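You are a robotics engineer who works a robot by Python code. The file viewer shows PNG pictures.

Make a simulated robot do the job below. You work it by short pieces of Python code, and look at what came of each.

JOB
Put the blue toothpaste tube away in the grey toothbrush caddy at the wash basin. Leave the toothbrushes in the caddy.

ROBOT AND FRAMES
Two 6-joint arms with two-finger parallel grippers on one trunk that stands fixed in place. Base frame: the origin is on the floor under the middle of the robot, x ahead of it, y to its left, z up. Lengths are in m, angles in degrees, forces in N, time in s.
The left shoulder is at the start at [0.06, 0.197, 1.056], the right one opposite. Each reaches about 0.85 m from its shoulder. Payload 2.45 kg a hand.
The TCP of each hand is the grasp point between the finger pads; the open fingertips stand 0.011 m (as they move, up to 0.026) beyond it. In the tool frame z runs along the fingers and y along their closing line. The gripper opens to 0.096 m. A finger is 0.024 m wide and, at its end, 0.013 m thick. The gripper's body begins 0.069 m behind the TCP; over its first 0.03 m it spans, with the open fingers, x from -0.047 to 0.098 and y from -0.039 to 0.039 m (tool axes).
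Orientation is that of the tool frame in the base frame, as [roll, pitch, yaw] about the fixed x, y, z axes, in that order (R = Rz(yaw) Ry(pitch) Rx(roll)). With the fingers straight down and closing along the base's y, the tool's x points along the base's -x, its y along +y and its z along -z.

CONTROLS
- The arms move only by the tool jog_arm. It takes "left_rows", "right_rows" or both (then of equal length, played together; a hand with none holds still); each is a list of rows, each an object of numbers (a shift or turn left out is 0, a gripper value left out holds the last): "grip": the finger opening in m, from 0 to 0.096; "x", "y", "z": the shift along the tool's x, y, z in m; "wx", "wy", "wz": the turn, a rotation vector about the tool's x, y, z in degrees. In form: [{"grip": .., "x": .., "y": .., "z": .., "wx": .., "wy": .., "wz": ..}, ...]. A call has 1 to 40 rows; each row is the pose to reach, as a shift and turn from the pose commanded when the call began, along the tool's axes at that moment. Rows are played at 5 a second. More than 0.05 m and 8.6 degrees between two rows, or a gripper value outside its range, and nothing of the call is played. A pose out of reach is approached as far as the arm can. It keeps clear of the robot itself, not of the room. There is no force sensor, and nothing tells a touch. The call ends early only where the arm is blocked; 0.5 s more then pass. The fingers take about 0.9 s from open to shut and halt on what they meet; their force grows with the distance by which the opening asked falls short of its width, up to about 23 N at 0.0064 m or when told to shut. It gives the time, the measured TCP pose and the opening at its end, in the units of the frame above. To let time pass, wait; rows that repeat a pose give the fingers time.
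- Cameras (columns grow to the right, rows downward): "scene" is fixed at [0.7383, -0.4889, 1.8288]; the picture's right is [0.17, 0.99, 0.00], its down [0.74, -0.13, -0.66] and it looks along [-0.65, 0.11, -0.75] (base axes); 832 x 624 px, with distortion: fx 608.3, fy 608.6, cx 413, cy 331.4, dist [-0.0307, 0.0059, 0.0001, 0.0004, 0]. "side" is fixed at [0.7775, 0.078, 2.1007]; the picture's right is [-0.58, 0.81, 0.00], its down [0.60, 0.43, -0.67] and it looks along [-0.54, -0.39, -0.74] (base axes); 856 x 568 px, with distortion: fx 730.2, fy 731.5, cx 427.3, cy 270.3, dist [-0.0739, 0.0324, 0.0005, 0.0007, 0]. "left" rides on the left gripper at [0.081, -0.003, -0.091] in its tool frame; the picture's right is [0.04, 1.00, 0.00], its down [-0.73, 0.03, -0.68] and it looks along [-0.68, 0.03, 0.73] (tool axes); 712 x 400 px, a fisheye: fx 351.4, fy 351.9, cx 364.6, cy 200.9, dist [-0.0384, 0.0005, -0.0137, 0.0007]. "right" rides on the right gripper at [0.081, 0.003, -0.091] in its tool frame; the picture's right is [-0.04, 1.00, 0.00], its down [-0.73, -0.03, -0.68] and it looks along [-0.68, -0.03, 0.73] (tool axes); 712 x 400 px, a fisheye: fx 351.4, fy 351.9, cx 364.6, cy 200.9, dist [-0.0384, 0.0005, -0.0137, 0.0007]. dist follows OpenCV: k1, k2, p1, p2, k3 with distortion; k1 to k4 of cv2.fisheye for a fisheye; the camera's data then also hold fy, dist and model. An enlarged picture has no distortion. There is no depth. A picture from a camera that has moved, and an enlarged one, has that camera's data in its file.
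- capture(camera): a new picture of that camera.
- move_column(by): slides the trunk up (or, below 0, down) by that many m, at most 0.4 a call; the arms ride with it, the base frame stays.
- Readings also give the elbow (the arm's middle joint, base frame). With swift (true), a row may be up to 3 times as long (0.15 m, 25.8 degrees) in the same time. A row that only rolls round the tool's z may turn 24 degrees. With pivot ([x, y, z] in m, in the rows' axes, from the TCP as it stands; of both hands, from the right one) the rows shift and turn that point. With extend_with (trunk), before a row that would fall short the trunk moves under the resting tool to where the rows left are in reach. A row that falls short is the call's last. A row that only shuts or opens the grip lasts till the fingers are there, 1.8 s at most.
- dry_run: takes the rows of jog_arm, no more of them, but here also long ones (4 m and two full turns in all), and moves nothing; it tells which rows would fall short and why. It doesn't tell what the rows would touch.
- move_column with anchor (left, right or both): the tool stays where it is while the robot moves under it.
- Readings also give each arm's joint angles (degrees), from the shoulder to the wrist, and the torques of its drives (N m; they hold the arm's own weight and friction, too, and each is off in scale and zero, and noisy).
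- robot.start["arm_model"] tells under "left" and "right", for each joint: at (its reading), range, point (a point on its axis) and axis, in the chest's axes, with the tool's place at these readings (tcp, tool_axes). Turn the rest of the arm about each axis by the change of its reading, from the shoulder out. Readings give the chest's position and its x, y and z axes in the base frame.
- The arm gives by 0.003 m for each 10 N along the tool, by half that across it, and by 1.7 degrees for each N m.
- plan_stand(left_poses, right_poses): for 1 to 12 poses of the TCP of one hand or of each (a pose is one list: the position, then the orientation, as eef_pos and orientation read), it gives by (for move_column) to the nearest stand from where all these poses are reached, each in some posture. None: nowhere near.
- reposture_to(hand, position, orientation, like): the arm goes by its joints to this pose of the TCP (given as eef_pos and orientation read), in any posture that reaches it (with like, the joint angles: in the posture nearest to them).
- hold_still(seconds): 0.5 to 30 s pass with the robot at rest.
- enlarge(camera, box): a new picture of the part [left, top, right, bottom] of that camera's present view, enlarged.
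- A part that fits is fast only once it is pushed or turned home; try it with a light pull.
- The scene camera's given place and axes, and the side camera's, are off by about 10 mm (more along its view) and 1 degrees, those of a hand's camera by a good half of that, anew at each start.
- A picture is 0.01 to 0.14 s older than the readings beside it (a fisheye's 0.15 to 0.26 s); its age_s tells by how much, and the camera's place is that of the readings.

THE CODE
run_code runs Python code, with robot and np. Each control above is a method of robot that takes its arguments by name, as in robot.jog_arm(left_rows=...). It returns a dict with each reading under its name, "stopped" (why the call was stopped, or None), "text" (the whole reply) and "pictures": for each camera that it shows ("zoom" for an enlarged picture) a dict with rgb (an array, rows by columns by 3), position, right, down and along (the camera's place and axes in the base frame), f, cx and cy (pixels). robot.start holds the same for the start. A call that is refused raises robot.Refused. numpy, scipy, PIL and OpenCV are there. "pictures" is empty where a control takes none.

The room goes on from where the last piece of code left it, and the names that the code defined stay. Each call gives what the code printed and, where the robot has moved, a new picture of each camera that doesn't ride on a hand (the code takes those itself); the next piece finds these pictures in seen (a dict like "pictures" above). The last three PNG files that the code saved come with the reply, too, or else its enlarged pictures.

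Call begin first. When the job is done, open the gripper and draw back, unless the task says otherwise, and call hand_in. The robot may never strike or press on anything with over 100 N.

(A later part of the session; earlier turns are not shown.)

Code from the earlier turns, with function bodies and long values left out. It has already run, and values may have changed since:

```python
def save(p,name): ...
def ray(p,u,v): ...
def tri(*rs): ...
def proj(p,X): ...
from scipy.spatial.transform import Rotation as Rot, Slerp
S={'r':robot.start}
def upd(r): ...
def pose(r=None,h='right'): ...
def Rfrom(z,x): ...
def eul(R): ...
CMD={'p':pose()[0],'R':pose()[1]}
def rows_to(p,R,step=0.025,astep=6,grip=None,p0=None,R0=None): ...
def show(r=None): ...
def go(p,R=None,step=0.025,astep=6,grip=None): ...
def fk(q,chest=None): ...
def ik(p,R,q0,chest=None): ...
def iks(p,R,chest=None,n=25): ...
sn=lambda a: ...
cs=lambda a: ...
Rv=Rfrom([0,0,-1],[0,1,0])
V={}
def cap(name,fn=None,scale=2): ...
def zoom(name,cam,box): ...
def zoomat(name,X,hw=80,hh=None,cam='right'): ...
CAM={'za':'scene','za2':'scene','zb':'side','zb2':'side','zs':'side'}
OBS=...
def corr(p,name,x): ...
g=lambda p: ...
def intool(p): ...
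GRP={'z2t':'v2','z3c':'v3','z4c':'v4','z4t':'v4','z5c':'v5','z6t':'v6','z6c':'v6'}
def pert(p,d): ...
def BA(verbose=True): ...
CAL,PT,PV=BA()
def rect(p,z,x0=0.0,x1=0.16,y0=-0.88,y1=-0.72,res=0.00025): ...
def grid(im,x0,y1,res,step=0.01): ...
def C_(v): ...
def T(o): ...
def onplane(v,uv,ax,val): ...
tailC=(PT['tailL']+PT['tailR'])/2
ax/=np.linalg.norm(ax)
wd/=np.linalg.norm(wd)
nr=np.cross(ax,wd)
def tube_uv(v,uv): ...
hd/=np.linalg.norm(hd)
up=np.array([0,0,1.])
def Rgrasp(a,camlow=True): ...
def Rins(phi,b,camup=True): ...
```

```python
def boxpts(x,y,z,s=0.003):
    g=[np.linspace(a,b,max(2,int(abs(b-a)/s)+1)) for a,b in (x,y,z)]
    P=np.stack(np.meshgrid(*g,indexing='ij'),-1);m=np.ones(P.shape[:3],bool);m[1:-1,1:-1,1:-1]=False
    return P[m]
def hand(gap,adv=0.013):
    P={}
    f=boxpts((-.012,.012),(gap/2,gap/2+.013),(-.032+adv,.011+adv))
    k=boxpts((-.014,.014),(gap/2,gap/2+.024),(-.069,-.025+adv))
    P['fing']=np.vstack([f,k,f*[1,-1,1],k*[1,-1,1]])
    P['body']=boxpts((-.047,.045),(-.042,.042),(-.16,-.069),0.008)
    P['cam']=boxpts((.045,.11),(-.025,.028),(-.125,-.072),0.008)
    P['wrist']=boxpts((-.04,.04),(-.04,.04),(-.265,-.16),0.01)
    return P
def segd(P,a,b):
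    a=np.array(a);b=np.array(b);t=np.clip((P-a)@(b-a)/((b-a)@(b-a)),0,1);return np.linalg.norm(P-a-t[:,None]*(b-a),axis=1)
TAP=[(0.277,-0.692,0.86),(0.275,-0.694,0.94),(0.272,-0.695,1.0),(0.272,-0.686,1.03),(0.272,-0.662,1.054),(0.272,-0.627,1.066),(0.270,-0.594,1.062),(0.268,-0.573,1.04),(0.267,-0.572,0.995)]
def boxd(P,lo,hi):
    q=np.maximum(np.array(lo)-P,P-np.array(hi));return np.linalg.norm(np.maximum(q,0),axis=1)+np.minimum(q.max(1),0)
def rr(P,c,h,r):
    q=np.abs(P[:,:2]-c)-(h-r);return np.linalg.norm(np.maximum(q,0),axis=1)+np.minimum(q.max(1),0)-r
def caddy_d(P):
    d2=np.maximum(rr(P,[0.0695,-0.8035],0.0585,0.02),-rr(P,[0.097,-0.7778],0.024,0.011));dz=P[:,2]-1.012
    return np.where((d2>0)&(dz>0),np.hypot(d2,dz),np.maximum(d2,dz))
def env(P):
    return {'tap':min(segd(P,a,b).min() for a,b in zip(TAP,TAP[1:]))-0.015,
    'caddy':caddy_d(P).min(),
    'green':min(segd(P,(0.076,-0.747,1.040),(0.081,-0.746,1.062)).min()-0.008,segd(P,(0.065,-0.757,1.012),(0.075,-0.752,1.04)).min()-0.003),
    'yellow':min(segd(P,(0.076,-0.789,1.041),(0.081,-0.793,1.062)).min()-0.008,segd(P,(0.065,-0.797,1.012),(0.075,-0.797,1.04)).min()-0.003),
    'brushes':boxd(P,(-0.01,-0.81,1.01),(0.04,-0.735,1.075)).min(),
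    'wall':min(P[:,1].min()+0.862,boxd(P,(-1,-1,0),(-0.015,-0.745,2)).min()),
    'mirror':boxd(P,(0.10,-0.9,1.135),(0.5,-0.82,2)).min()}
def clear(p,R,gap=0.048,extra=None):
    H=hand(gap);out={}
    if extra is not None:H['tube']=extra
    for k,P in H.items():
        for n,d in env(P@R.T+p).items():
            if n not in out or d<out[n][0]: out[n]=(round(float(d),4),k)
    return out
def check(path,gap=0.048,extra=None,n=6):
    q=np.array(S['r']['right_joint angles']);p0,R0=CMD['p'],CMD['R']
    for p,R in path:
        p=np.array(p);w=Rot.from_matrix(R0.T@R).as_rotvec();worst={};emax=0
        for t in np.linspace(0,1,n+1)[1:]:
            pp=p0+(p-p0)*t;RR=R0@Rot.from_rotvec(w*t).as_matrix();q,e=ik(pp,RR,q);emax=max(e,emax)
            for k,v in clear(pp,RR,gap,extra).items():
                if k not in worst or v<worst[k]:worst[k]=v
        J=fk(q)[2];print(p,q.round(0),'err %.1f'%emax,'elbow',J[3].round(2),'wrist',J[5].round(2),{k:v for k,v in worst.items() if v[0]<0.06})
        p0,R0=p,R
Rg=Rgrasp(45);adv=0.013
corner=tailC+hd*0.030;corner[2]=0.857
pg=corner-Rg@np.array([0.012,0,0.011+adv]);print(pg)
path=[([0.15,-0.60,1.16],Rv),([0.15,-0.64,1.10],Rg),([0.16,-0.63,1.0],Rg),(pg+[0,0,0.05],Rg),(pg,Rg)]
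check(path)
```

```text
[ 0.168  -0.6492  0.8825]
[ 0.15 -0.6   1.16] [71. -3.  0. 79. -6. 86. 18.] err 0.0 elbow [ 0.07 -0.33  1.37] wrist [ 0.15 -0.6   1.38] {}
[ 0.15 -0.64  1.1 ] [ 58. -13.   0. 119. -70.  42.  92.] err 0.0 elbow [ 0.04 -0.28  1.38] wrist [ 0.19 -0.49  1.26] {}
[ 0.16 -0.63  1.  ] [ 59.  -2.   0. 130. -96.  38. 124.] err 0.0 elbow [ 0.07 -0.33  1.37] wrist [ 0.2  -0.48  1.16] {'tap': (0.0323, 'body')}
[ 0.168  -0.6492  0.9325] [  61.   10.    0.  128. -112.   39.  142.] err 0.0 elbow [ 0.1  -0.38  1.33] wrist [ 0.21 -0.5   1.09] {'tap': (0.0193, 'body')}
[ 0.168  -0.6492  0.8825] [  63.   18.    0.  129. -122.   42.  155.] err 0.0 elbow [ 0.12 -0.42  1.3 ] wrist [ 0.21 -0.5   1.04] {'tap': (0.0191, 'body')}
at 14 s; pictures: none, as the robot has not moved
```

```python
go([0.15,-0.60,1.16],Rv,grip=0.05)
go([0.145,-0.64,1.10],Rg,astep=4)
go([0.15,-0.635,0.98],Rg,step=0.015)
upd(robot.hold_still(seconds=0.5));show()
cap('v7');zoomat('z7t',tailC+ax*0.06,90)
```

```text
t 15.5 stop None p [0.1501, -0.6017, 1.1633] o [179.9, 0.0, 90.2] gap 0.0503 
  q [71.5, -3.2, 0.0, 77.4, -6.0, 86.8, 17.6] tq [-0.88, -12.29, -0.22, -5.97, -0.06, -0.03, 0.02] elb [0.0653, -0.3273, 1.3655] chest [0.0008, 0.0004, 1.0548]
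t 18.5 stop None p [0.1466, -0.6399, 1.1009] o [180.0, 45.0, 75.4] gap 0.0503 
  q [58.4, -13.7, 0.0, 119.2, -69.1, 41.3, 90.4] tq [-0.15, -8.84, -0.15, -6.69, -0.58, 0.01, -0.06] elb [0.0368, -0.2761, 1.3814] chest [0.0008, 0.0005, 1.0548]
t 20.8 stop None p [0.1498, -0.6369, 0.9813] o [-179.9, 45.0, 75.4] gap 0.0503 
  q [61.8, -0.1, 0.0, 130.6, -102.0, 36.2, 129.9] tq [-1.0, -11.28, -0.2, -4.86, -0.36, 0.6, -0.06] elb [0.0735, -0.3433, 1.3622] chest [0.0009, 0.0005, 1.0548]
t 21.3 stop None p [0.1499, -0.6368, 0.9817] o [-179.9, 45.0, 75.4] gap 0.0503 
  q [61.8, -0.2, 0.0, 130.5, -101.9, 36.1, 129.8] tq [-0.8, -11.26, -0.24, -4.96, -0.42, 0.62, -0.04] elb [0.0731, -0.341, 1.3596] chest [0.0009, 0.0005, 1.0548]
at 21 s; pictures: scene, side, v7.png, z7t.png
```

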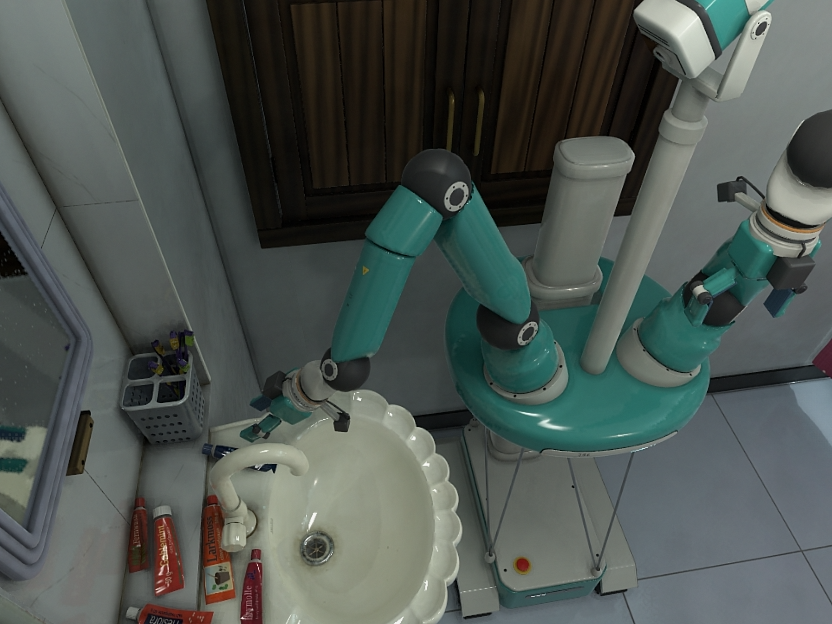

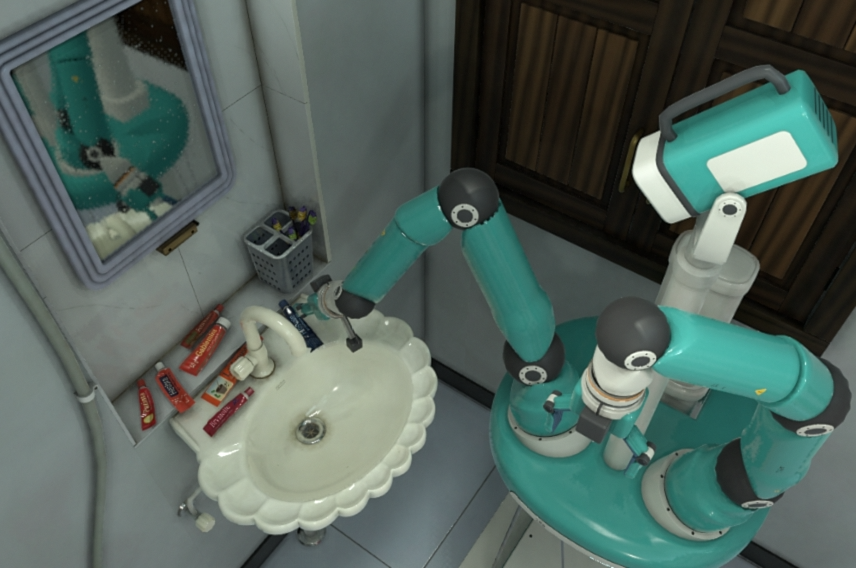

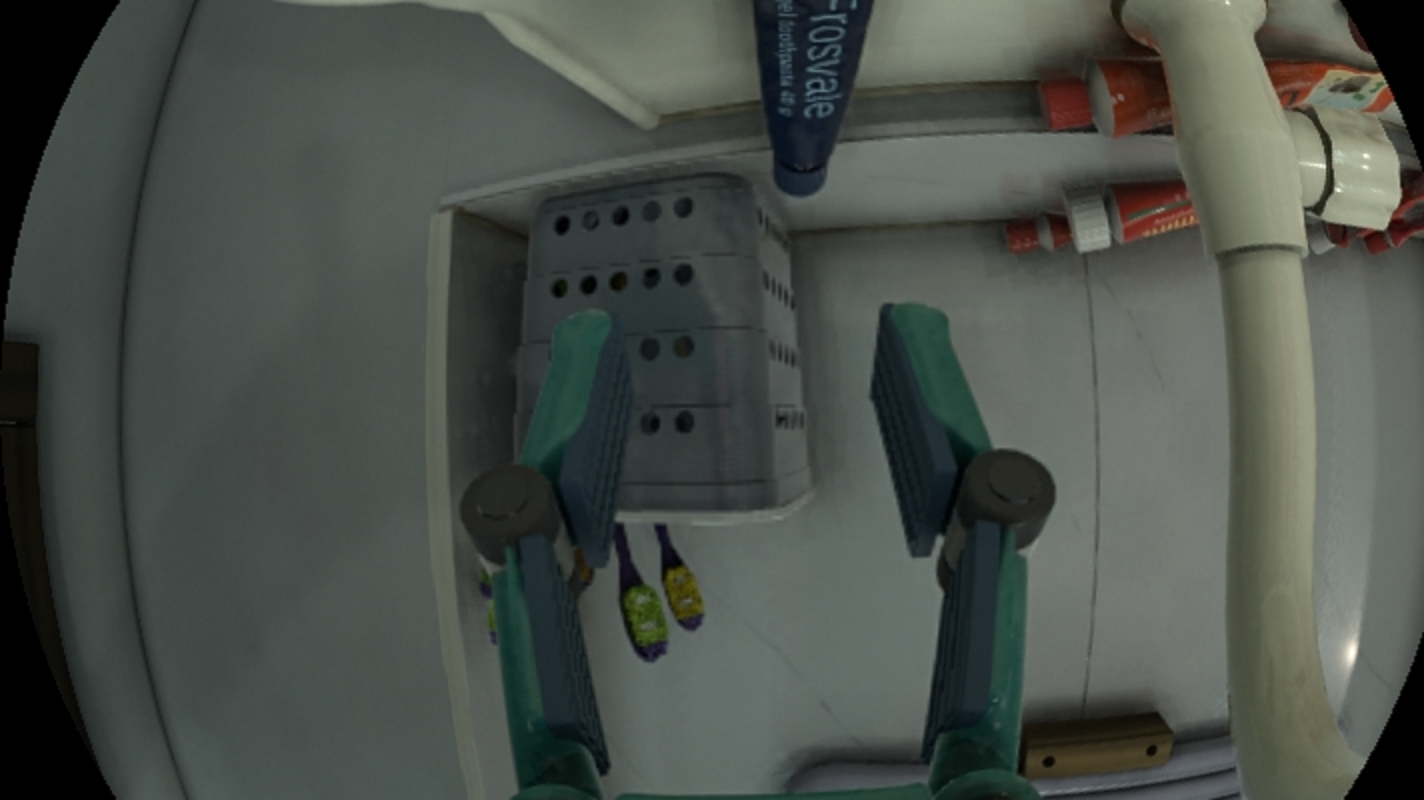

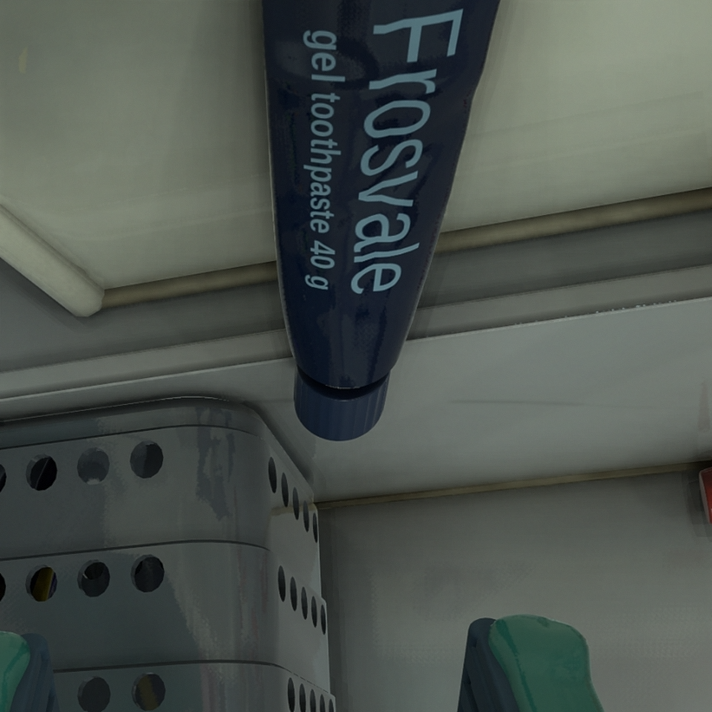

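```python
print(proj(C_('z7t'),[PT['h4a'],PT['Ftop'],PT['Fbot'],PT['g'],PT['capc']]))
go(pg+[0,0,0.03],Rg,step=0.012)
show(upd(robot.hold_still(seconds=0.5)))
cap('v8');zoom('z8t','right',[280,20,480,220])
zoom('z8s','scene',[190,400,340,510]);CAM['z8s']='scene'
```

```text
[[148.1187 459.5323]
 [464.1733   2.393 ]
 [376.3671  25.3002]
 [320.0906 279.0198]
 [344.0495 394.7729]]
t 22.9 stop None p [0.1673, -0.6513, 0.9132] o [-179.9, 45.0, 75.4] gap 0.0503 
  q [61.9, 12.9, 0.0, 128.4, -115.4, 39.6, 146.7] tq [-1.2, -13.32, -0.19, -3.6, -0.42, 0.75, 0.02] elb [0.1092, -0.398, 1.322] chest [0.0008, 0.0006, 1.0548]
t 23.4 stop None p [0.1672, -0.6512, 0.9132] o [-179.9, 45.0, 75.4] gap 0.0503 
  q [61.9, 12.8, 0.0, 128.4, -115.4, 39.6, 146.7] tq [-1.21, -13.41, -0.27, -3.84, -0.35, 0.83, -0.02] elb [0.1115, -0.3962, 1.3221] chest [0.0009, 0.0005, 1.0548]
at 23 s; pictures: scene, side, v8.png, z8t.png, z8s.png
```

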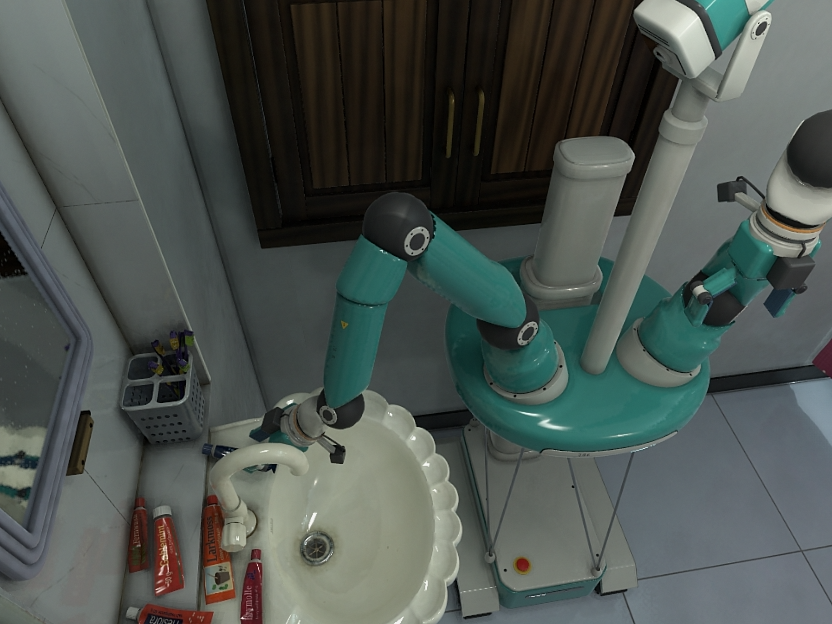

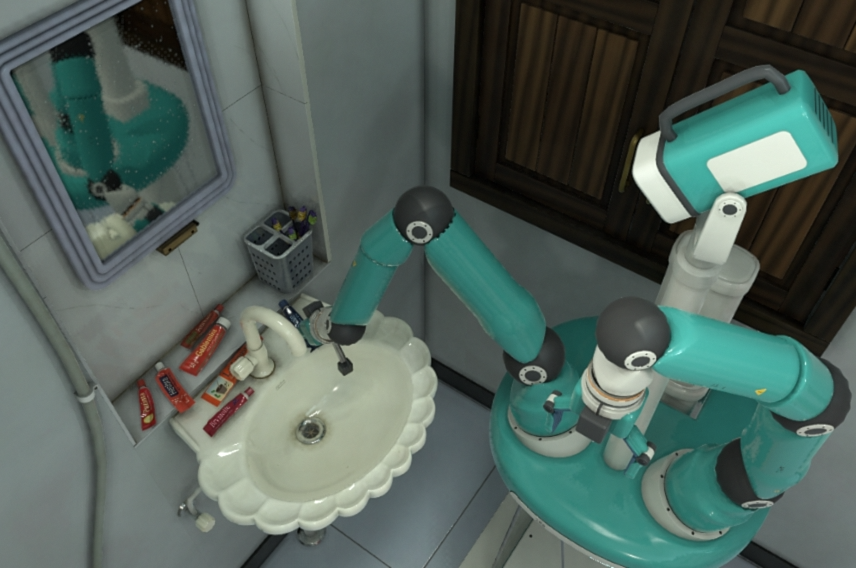

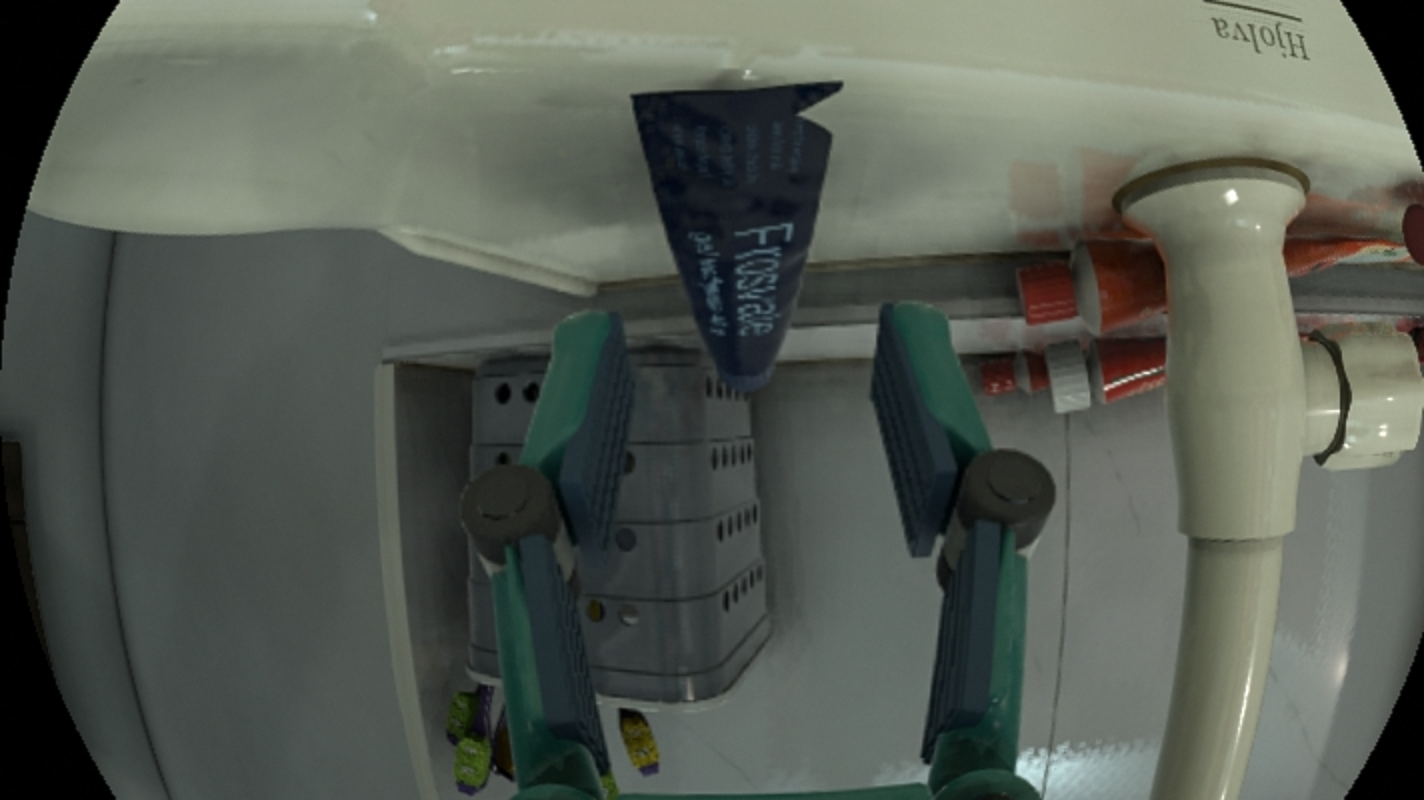

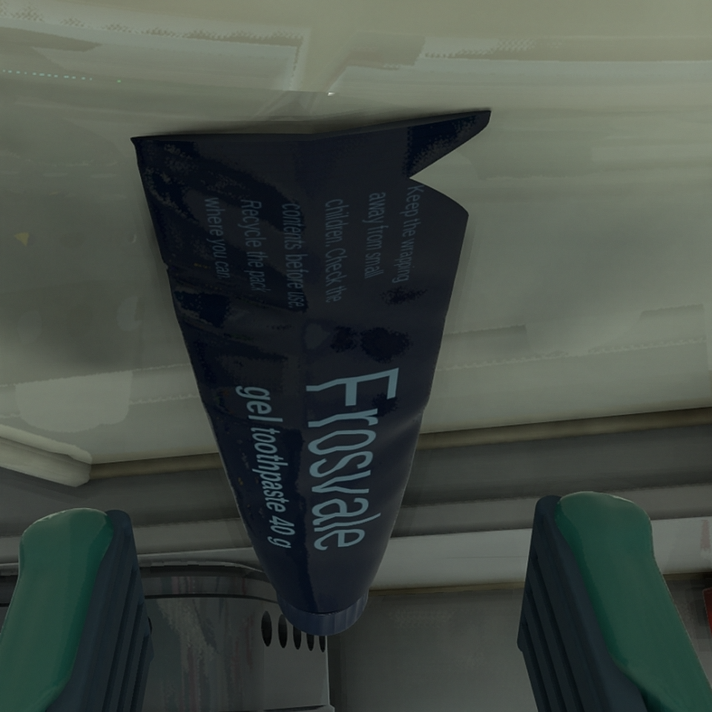

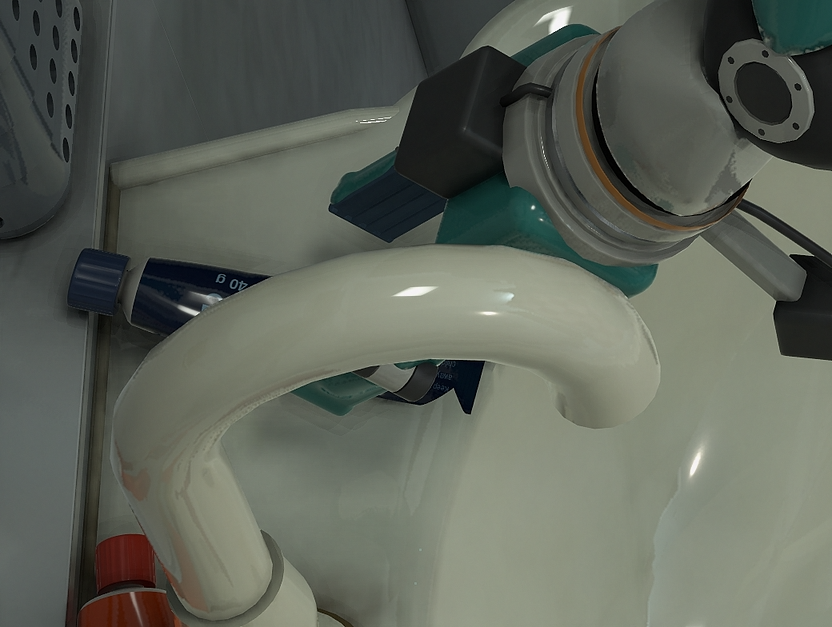

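```python
GRP.update({'z7t':'v7','z8t':'v8'})
h=lambda u,v:((u+.5)/2-.5,(v+.5)/2-.5)
OBS['h4a']['z7t']=(146.5,460);OBS['Ftop']['z7t']=(462,10);OBS['Fbot']['z7t']=(374,25);OBS['g']['z7t']=(319,283)
OBS['h1a']['v7']=h(684,422);OBS['h4e']['v7']=h(562,224);OBS['ledgeC']['v7']=h(440,207);OBS['ledgeC']['v8']=h(384,356)
OBS['tailL']['z8t']=(131,138);OBS['tailR']['z8t']=(491,111);OBS['notch']['z8t']=(409,177);OBS['Ftop']['z8t']=(397,367);OBS['Fbot']['z8t']=(306,385);OBS['g']['z8t']=(280,544)
OBS['h4e']['v8']=h(503,393);OBS['h1a']['v8']=h(629,614);OBS['tailR']['z8s']=(471,414)
OBS['edgeR']={'z2t':(420,221),'z4t':(397,242),'z6t':(371,226),'z8t':(469,214)}
OBS['deckC']={'z2t':(76,570),'z4t':(63,588),'z6t':(213,606),'zs':(432,109),'z5c':(367,72),'z7t':(103,305),'z8t':(91,474)}
CAL,PT,PV=BA()
Lc=corr(intool(V['z8t']),'z8t',CAL)
for uv,y in [((128,513),-0.0252),((152,652),-0.0252),((540,498),0.0252),((517,642),0.0252)]:
    o,d=ray(Lc,*uv);print(o+d*(y-o[1])/d[1],o+d*((0.012 if uv[1]<600 else -0.012)-o[0])/d[0])
# tube's edges: intersect silhouette rays of the low view with the edge line seen from above
def edge3(vtop,top,vlow,low):
    A=[ray(PV[vtop],*uv) for uv in top];out=[]
    for uv in low:
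        o,d=ray(PV[vlow],*uv)
        for (o1,d1),(o2,d2) in zip(A,A[1:]):
            n=np.cross(d1,d2);X=o+d*((o1-o)@n)/(d@n);w=X-o1
            if np.cross(d1,w)@n>=0 and np.cross(w,d2)@n>=0: out.append(X)
    return np.array(out)
print(edge3('z6t',[(238,182),(244,225),(258,300),(278,385),(298,480),(320,565)],'z8t',[(146,195),(165,265),(185,340),(203,402),(228,478)]))
print(edge3('z4t',[(397,242),(380,305),(345,400),(315,490),(281,583)],'z8t',[(458,265),(442,335),(424,410),(410,470)]))
```

```text
cost 38.403337405460626 cal [[-0.0051 -0.0098 -0.001  -0.2352  0.1342  0.0832]
 [ 0.0048 -0.0047 -0.0033 -0.1417  0.0432 -0.9965]
 [-0.0017  0.0007  0.0045 -0.0114  0.5203  0.6431]] 
sd [0.0004 0.0012 0.0013 0.2305 0.1515 0.0713]
view ['v2', 'v3', 'v4', 'v5', 'v6', 'v7', 'v8'] [[-0.0003  0.0006 -0.0008  0.1492  0.0282 -0.0341]
 [-0.0002  0.0006 -0.0004  0.0852  0.0161 -0.0235]
 [ 0.0004 -0.0005  0.0011 -0.1145 -0.0546 -0.0228]
 [ 0.0004 -0.0013 -0.0003 -0.0598 -0.0242  0.0587]
 [-0.0008  0.0003  0.0008 -0.0602  0.0701 -0.0194]
 [-0.0002 -0.0003 -0.0002  0.0271 -0.0168  0.0595]
 [ 0.0008  0.0002  0.0002 -0.0255  0.0476 -0.0113]]
F [[ 0.0119 -0.0479  0.0102]
 [-0.0125 -0.048   0.0102]
 [-0.011  -0.049  -0.0321]
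 [ 0.0115 -0.0489 -0.0323]
 [ 0.0118 -0.0616 -0.0349]
 [ 0.0143 -0.0496 -0.0392]
 [ 0.0127 -0.0531 -0.0405]]
h1a [ 0.0954 -0.7513  0.9761] [0.0007 0.0012 0.0012] {'z3c': 0.2, 'z4c': 0.1, 'z5c': 0.6, 'z6c': 0.4, 'zb2': 0.4, 'v7': 0.4, 'v8': 0.1}
h1e [ 0.0428 -0.7512  0.9763] [0.0008 0.0013 0.0014] {'z3c': 0.4, 'z4c': 0.3, 'z5c': 0.8, 'z6c': 0.4, 'zb2': 0.4, 'za2': 0.2}
h4a [ 0.0953 -0.7557  0.8961] [0.0008 0.0014 0.0013] {'z3c': 0.2, 'z4c': 0.5, 'z5c': 0.2, 'z6c': 0.2, 'zb2': 1.1, 'z2t': 0.4, 'z4t': 0.5, 'z6t': 0.6, 'z7t': 0.4}
h4e [ 0.0426 -0.756   0.8952] [0.0009 0.0014 0.0014] {'z3c': 0.2, 'z4c': 0.5, 'z5c': 0.6, 'z6c': 0.1, 'zb2': 1.6, 'v7': 0.5, 'v8': 0.3}
s1a [ 0.1239 -0.7775  0.9762] [0.0009 0.0014 0.0015] {'z5c': 0.4, 'z6c': 0.0, 'zb2': 0.5, 'za2': 0.1}
s1e [ 0.1238 -0.8298  0.9763] [0.001  0.0015 0.0016] {'z5c': 0.5, 'z6c': 0.5, 'zb2': 0.5, 'za2': 0.5}
s4a [ 0.1194 -0.7777  0.8957] [0.001  0.0016 0.0017] {'z5c': 1.0, 'z6c': 0.5, 'zb2': 0.8, 'za2': 0.7}
tailL [ 0.1569 -0.6231  0.8583] [0.0006 0.0014 0.0013] {'z2t': 0.1, 'z4t': 0.2, 'z6t': 0.4, 'zs': 0.6, 'z8t': 0.1}
tailR [ 0.1898 -0.6322  0.8569] [0.0007 0.0014 0.0013] {'z2t': 0.5, 'z4t': 0.3, 'z6t': 0.1, 'zs': 0.9, 'za': 0.0, 'z8t': 0.2, 'z8s': 0.1}
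notch [ 0.181  -0.6371  0.8596] [0.0007 0.0014 0.0013] {'z2t': 0.3, 'z4t': 0.3, 'z6t': 0.5, 'zs': 0.7, 'z8t': 0.2}
Ftop [ 0.1731 -0.6703  0.8688] [0.0007 0.0014 0.0013] {'z2t': 1.6, 'z4t': 0.2, 'z6t': 1.0, 'z7t': 0.8, 'z8t': 0.4}
Fbot [ 0.1615 -0.6669  0.8708] [0.0007 0.0014 0.0013] {'z2t': 0.3, 'z4t': 1.4, 'z6t': 2.3, 'zs': 0.8, 'z7t': 0.5, 'z8t': 0.3}
g [ 0.1454 -0.7062  0.886 ] [0.0007 0.0013 0.0012] {'z2t': 0.6, 'z4t': 1.4, 'z6t': 0.6, 'zs': 1.4, 'z7t': 0.9, 'z8t': 0.8}
capc [ 0.1426 -0.7442  0.8917] [0.001  0.0021 0.0027] {'z2t': 2.9, 'z4t': 1.6, 'z6t': 2.1, 'z5c': 2.9, 'zs': 4.8, 'za': 1.3}
ledgeC [-0.0182 -0.7497  0.8776] [0.0012 0.0015 0.0015] {'z5c': 0.2, 'z6c': 0.2, 'zb2': 0.4, 'za2': 0.5, 'v7': 0.8, 'v8': 0.6}
edgeR [ 0.1857 -0.6471  0.8599] [0.0007 0.0014 0.0013] {'z2t': 0.3, 'z4t': 3.8, 'z6t': 1.4, 'z8t': 0.1}
deckC [ 0.0882 -0.7498  0.8615] [0.0009 0.0015 0.0014] {'z2t': 0.7, 'z4t': 1.8, 'z6t': 0.9, 'zs': 9.3, 'z5c': 1.3, 'z7t': 0.8, 'z8t': 0.7}
[ 0.0112 -0.0252  0.0242] [ 0.012  -0.025   0.0231]
[-0.0119 -0.0252  0.0237] [-0.012  -0.0252  0.0238]
[0.0123 0.0252 0.023 ] [0.012  0.0253 0.0233]
[-0.0131  0.0252  0.0247] [-0.012   0.0249  0.0236]
[[ 0.1527 -0.636   0.8575]
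 [ 0.1505 -0.6462  0.861 ]
 [ 0.1486 -0.6565  0.8665]
 [ 0.1477 -0.6647  0.8723]
 [ 0.1446 -0.6827  0.879 ]]
[[ 0.1833 -0.6562  0.8618]
 [ 0.1808 -0.6761  0.8541]
 [ 0.1812 -0.6554  0.8701]
 [ 0.1797 -0.6662  0.8666]
 [ 0.1792 -0.6527  0.8794]
 [ 0.1781 -0.6599  0.8775]
 [ 0.1776 -0.6515  0.8864]
 [ 0.1772 -0.654   0.8859]]
at 23 s; pictures: none, as the robot has not moved
```

```python
def tcp_from(pc,name='z8t'):
    L=corr(intool(pc),name,CAL)
    Rc=np.stack([pc['right'],pc['down'],pc['along']],1);Rl=np.stack([L['right'],L['down'],L['along']],1)
    R=Rc@Rl.T;return pc['position']-R@L['position'],R
pt,Rt=tcp_from(PV['z8t']);print(pt,eul(Rt),CMD['p'],eul(CMD['R']))
tailC=(PT['tailL']+PT['tailR'])/2;ax=PT['capc']-tailC;ax/=np.linalg.norm(ax);hd=np.array([ax[0],ax[1],0]);hd/=np.linalg.norm(hd)
corner=tailC+hd*0.033;corner[2]=0.8585
pg=corner-Rt@np.array([0.012,0,0.0255]);off=CMD['p']-pt;print(pg,off)
go(pg+off+[0,0,0.008],Rg,step=0.008)
go(pg+off,Rg,step=0.003)
show(upd(robot.hold_still(seconds=0.5)))
cap('v9');zoom('z9t','right',[280,90,480,290])
```

```text
[ 0.1688 -0.6501  0.9136] [-179.9434   44.94     75.3724] [ 0.168  -0.6492  0.9125] [180.      45.      75.2482]
[ 0.1674 -0.6504  0.885 ] [-0.0008  0.0009 -0.0012]
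t 24.5 stop None p [0.1681, -0.6511, 0.8938] o [-179.9, 45.0, 75.4] gap 0.0503 
  q [62.7, 16.2, 0.0, 128.4, -119.8, 40.7, 151.7] tq [-1.71, -13.02, -0.23, -3.78, -0.22, 0.91, -0.07] elb [0.1191, -0.409, 1.3097] chest [0.0009, 0.0006, 1.0548]
t 25.4 stop None p [0.1671, -0.6506, 0.8853] o [-179.9, 45.0, 75.4] gap 0.0503 
  q [62.9, 17.5, 0.0, 128.5, -121.5, 41.4, 153.6] tq [-1.19, -13.0, -0.17, -3.6, -0.36, 0.78, 0.02] elb [0.1205, -0.4159, 1.3045] chest [0.0009, 0.0005, 1.0549]
t 25.9 stop None p [0.1672, -0.6508, 0.8853] o [180.0, 45.0, 75.4] gap 0.0503 
  q [63.0, 17.5, 0.0, 128.5, -121.5, 41.3, 153.6] tq [-1.4, -13.5, -0.19, -3.4, -0.31, 0.8, -0.04] elb [0.1205, -0.4159, 1.3045] chest [0.0009, 0.0005, 1.0548]
at 26 s; pictures: scene, side, v9.png, z9t.png
```

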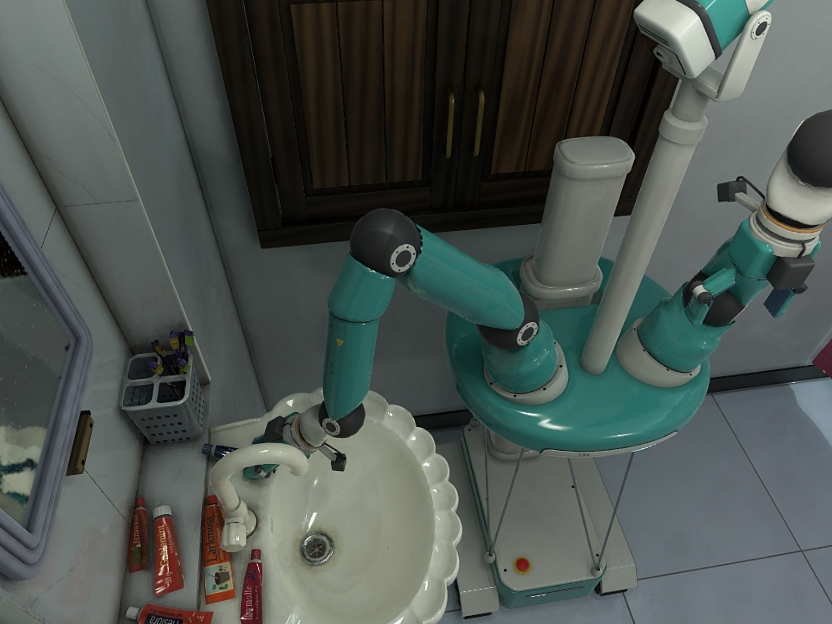

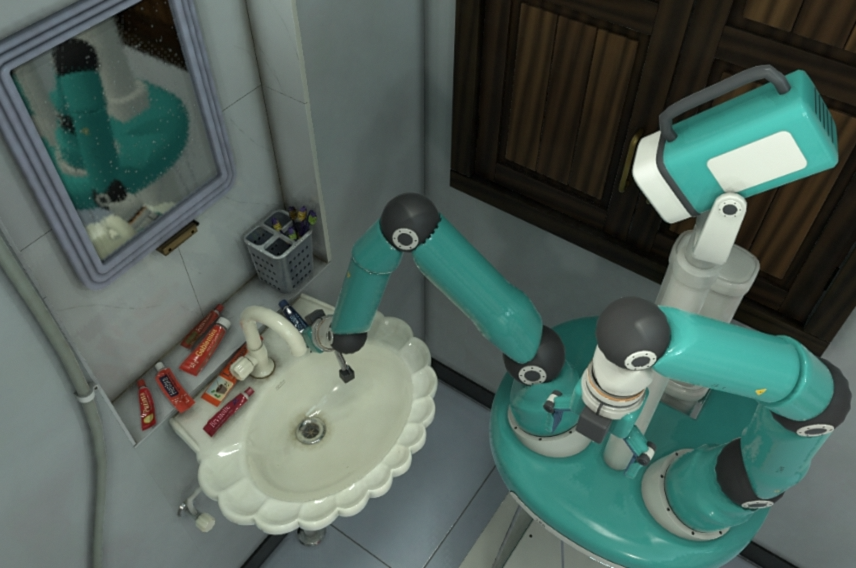

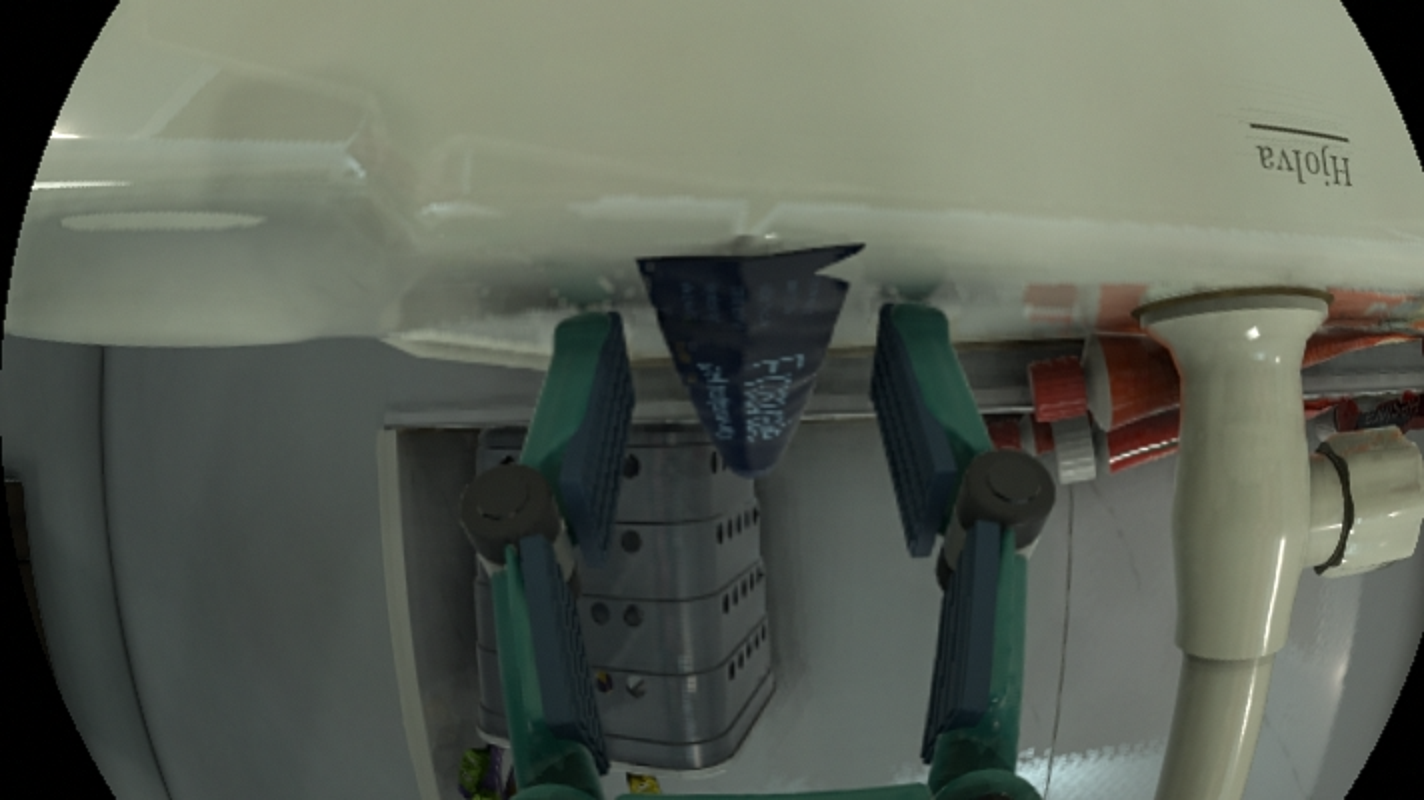

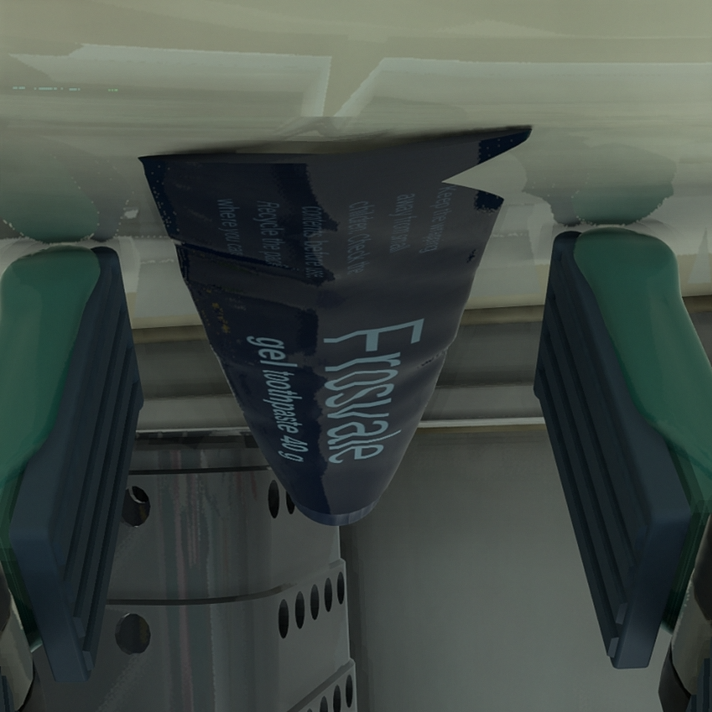

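```python
go(CMD['p']+hd*0.005+[0,0,0.0013],Rg)
r=upd(robot.jog_arm(right_rows=[{'grip':g} for g in [0.046,0.042,0.038,0.034,0.030,0.026,0.026,0.026]]));show()
show(upd(robot.hold_still(seconds=0.5)))
zoom('z10t','right',[280,90,480,290])
```

```text
t 26.4 stop None p [0.165, -0.6556, 0.8874] o [-180.0, 44.9, 75.3] gap 0.0503 
  q [63.5, 17.3, 0.0, 127.7, -121.2, 40.5, 152.6] tq [-1.19, -14.08, -0.24, -3.51, -0.23, 0.8, -0.04] elb [0.1174, -0.4167, 1.307] chest [0.0009, 0.0004, 1.0548]
t 29.2 stop None p [0.1655, -0.6554, 0.8873] o [-179.8, 45.2, 75.4] gap 0.0334 
  q [63.4, 17.4, 0.0, 127.7, -121.1, 40.7, 152.5] tq [-1.24, -13.0, -0.16, -3.18, -0.25, 0.71, -0.02] elb [0.1186, -0.4169, 1.3063] chest [0.0009, 0.0006, 1.0548]
t 29.7 stop None p [0.1655, -0.6554, 0.8873] o [-179.8, 45.2, 75.4] gap 0.0334 
  q [63.4, 17.4, 0.0, 127.7, -121.1, 40.7, 152.5] tq [-1.19, -12.97, -0.2, -3.22, -0.26, 0.71, -0.03] elb [0.1186, -0.4169, 1.3063] chest [0.0009, 0.0006, 1.0548]
at 30 s; pictures: scene, side, z10t.png
```

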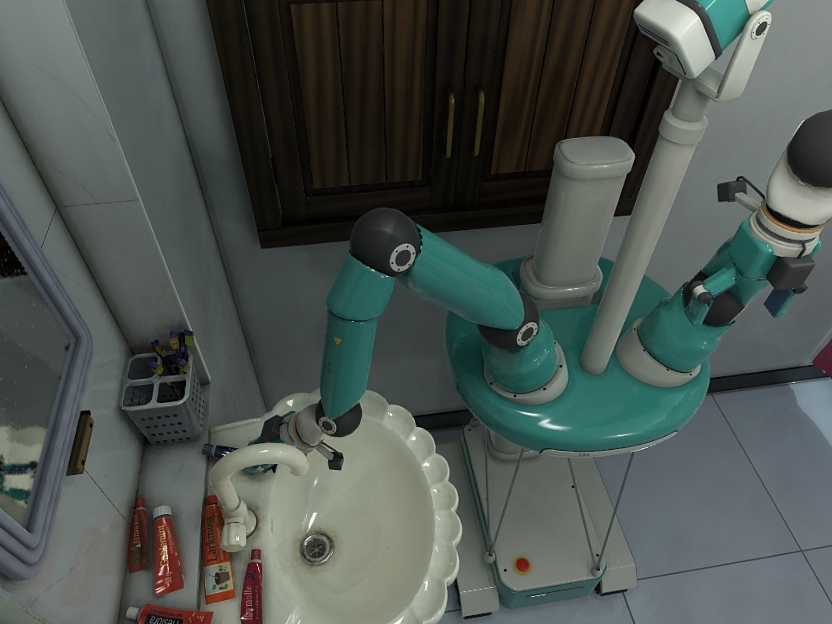

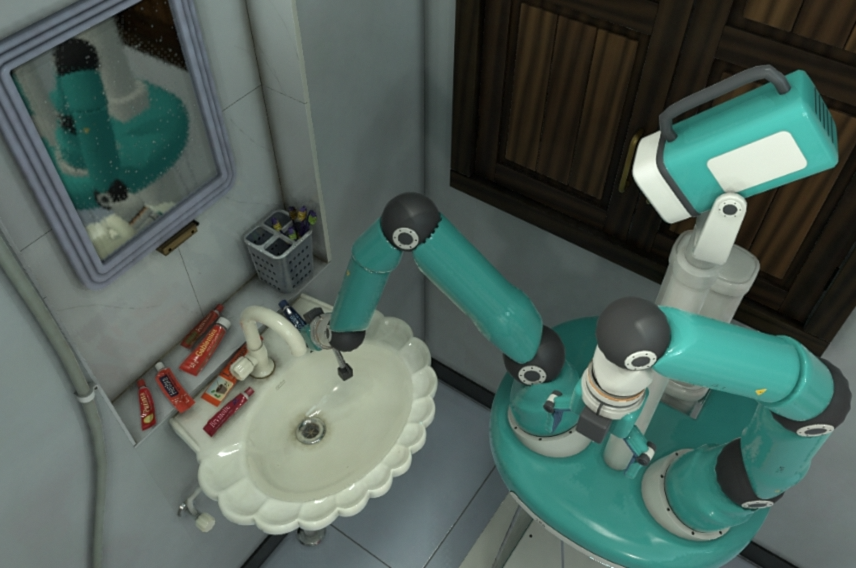

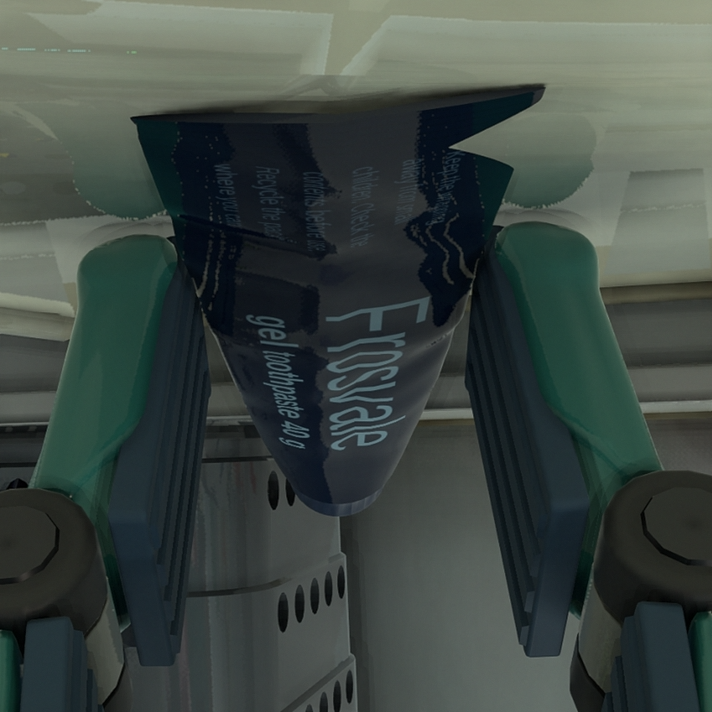

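```python
PG=CMD['p'].copy()
go(PG+[0,0,0.02],Rg,step=0.004)
show(upd(robot.hold_still(seconds=1)))
zoom('z11t','right',[280,90,480,290])
```

```text
t 31.4 stop None p [0.1658, -0.6568, 0.9068] o [-179.6, 45.0, 75.4] gap 0.0334 
  q [62.8, 14.1, 0.0, 127.6, -116.8, 39.3, 147.6] tq [-1.49, -13.59, -0.24, -3.53, -0.29, 0.98, -0.05] elb [0.1113, -0.4014, 1.3171] chest [0.001, 0.0003, 1.0548]
t 32.4 stop None p [0.1658, -0.6566, 0.9068] o [-179.6, 45.0, 75.4] gap 0.0334 
  q [62.8, 14.1, 0.0, 127.6, -116.8, 39.4, 147.6] tq [-1.24, -13.34, -0.19, -3.96, -0.37, 0.92, -0.01] elb [0.1113, -0.4014, 1.3171] chest [0.0009, 0.0004, 1.0548]
at 32 s; pictures: scene, side, z11t.png
```

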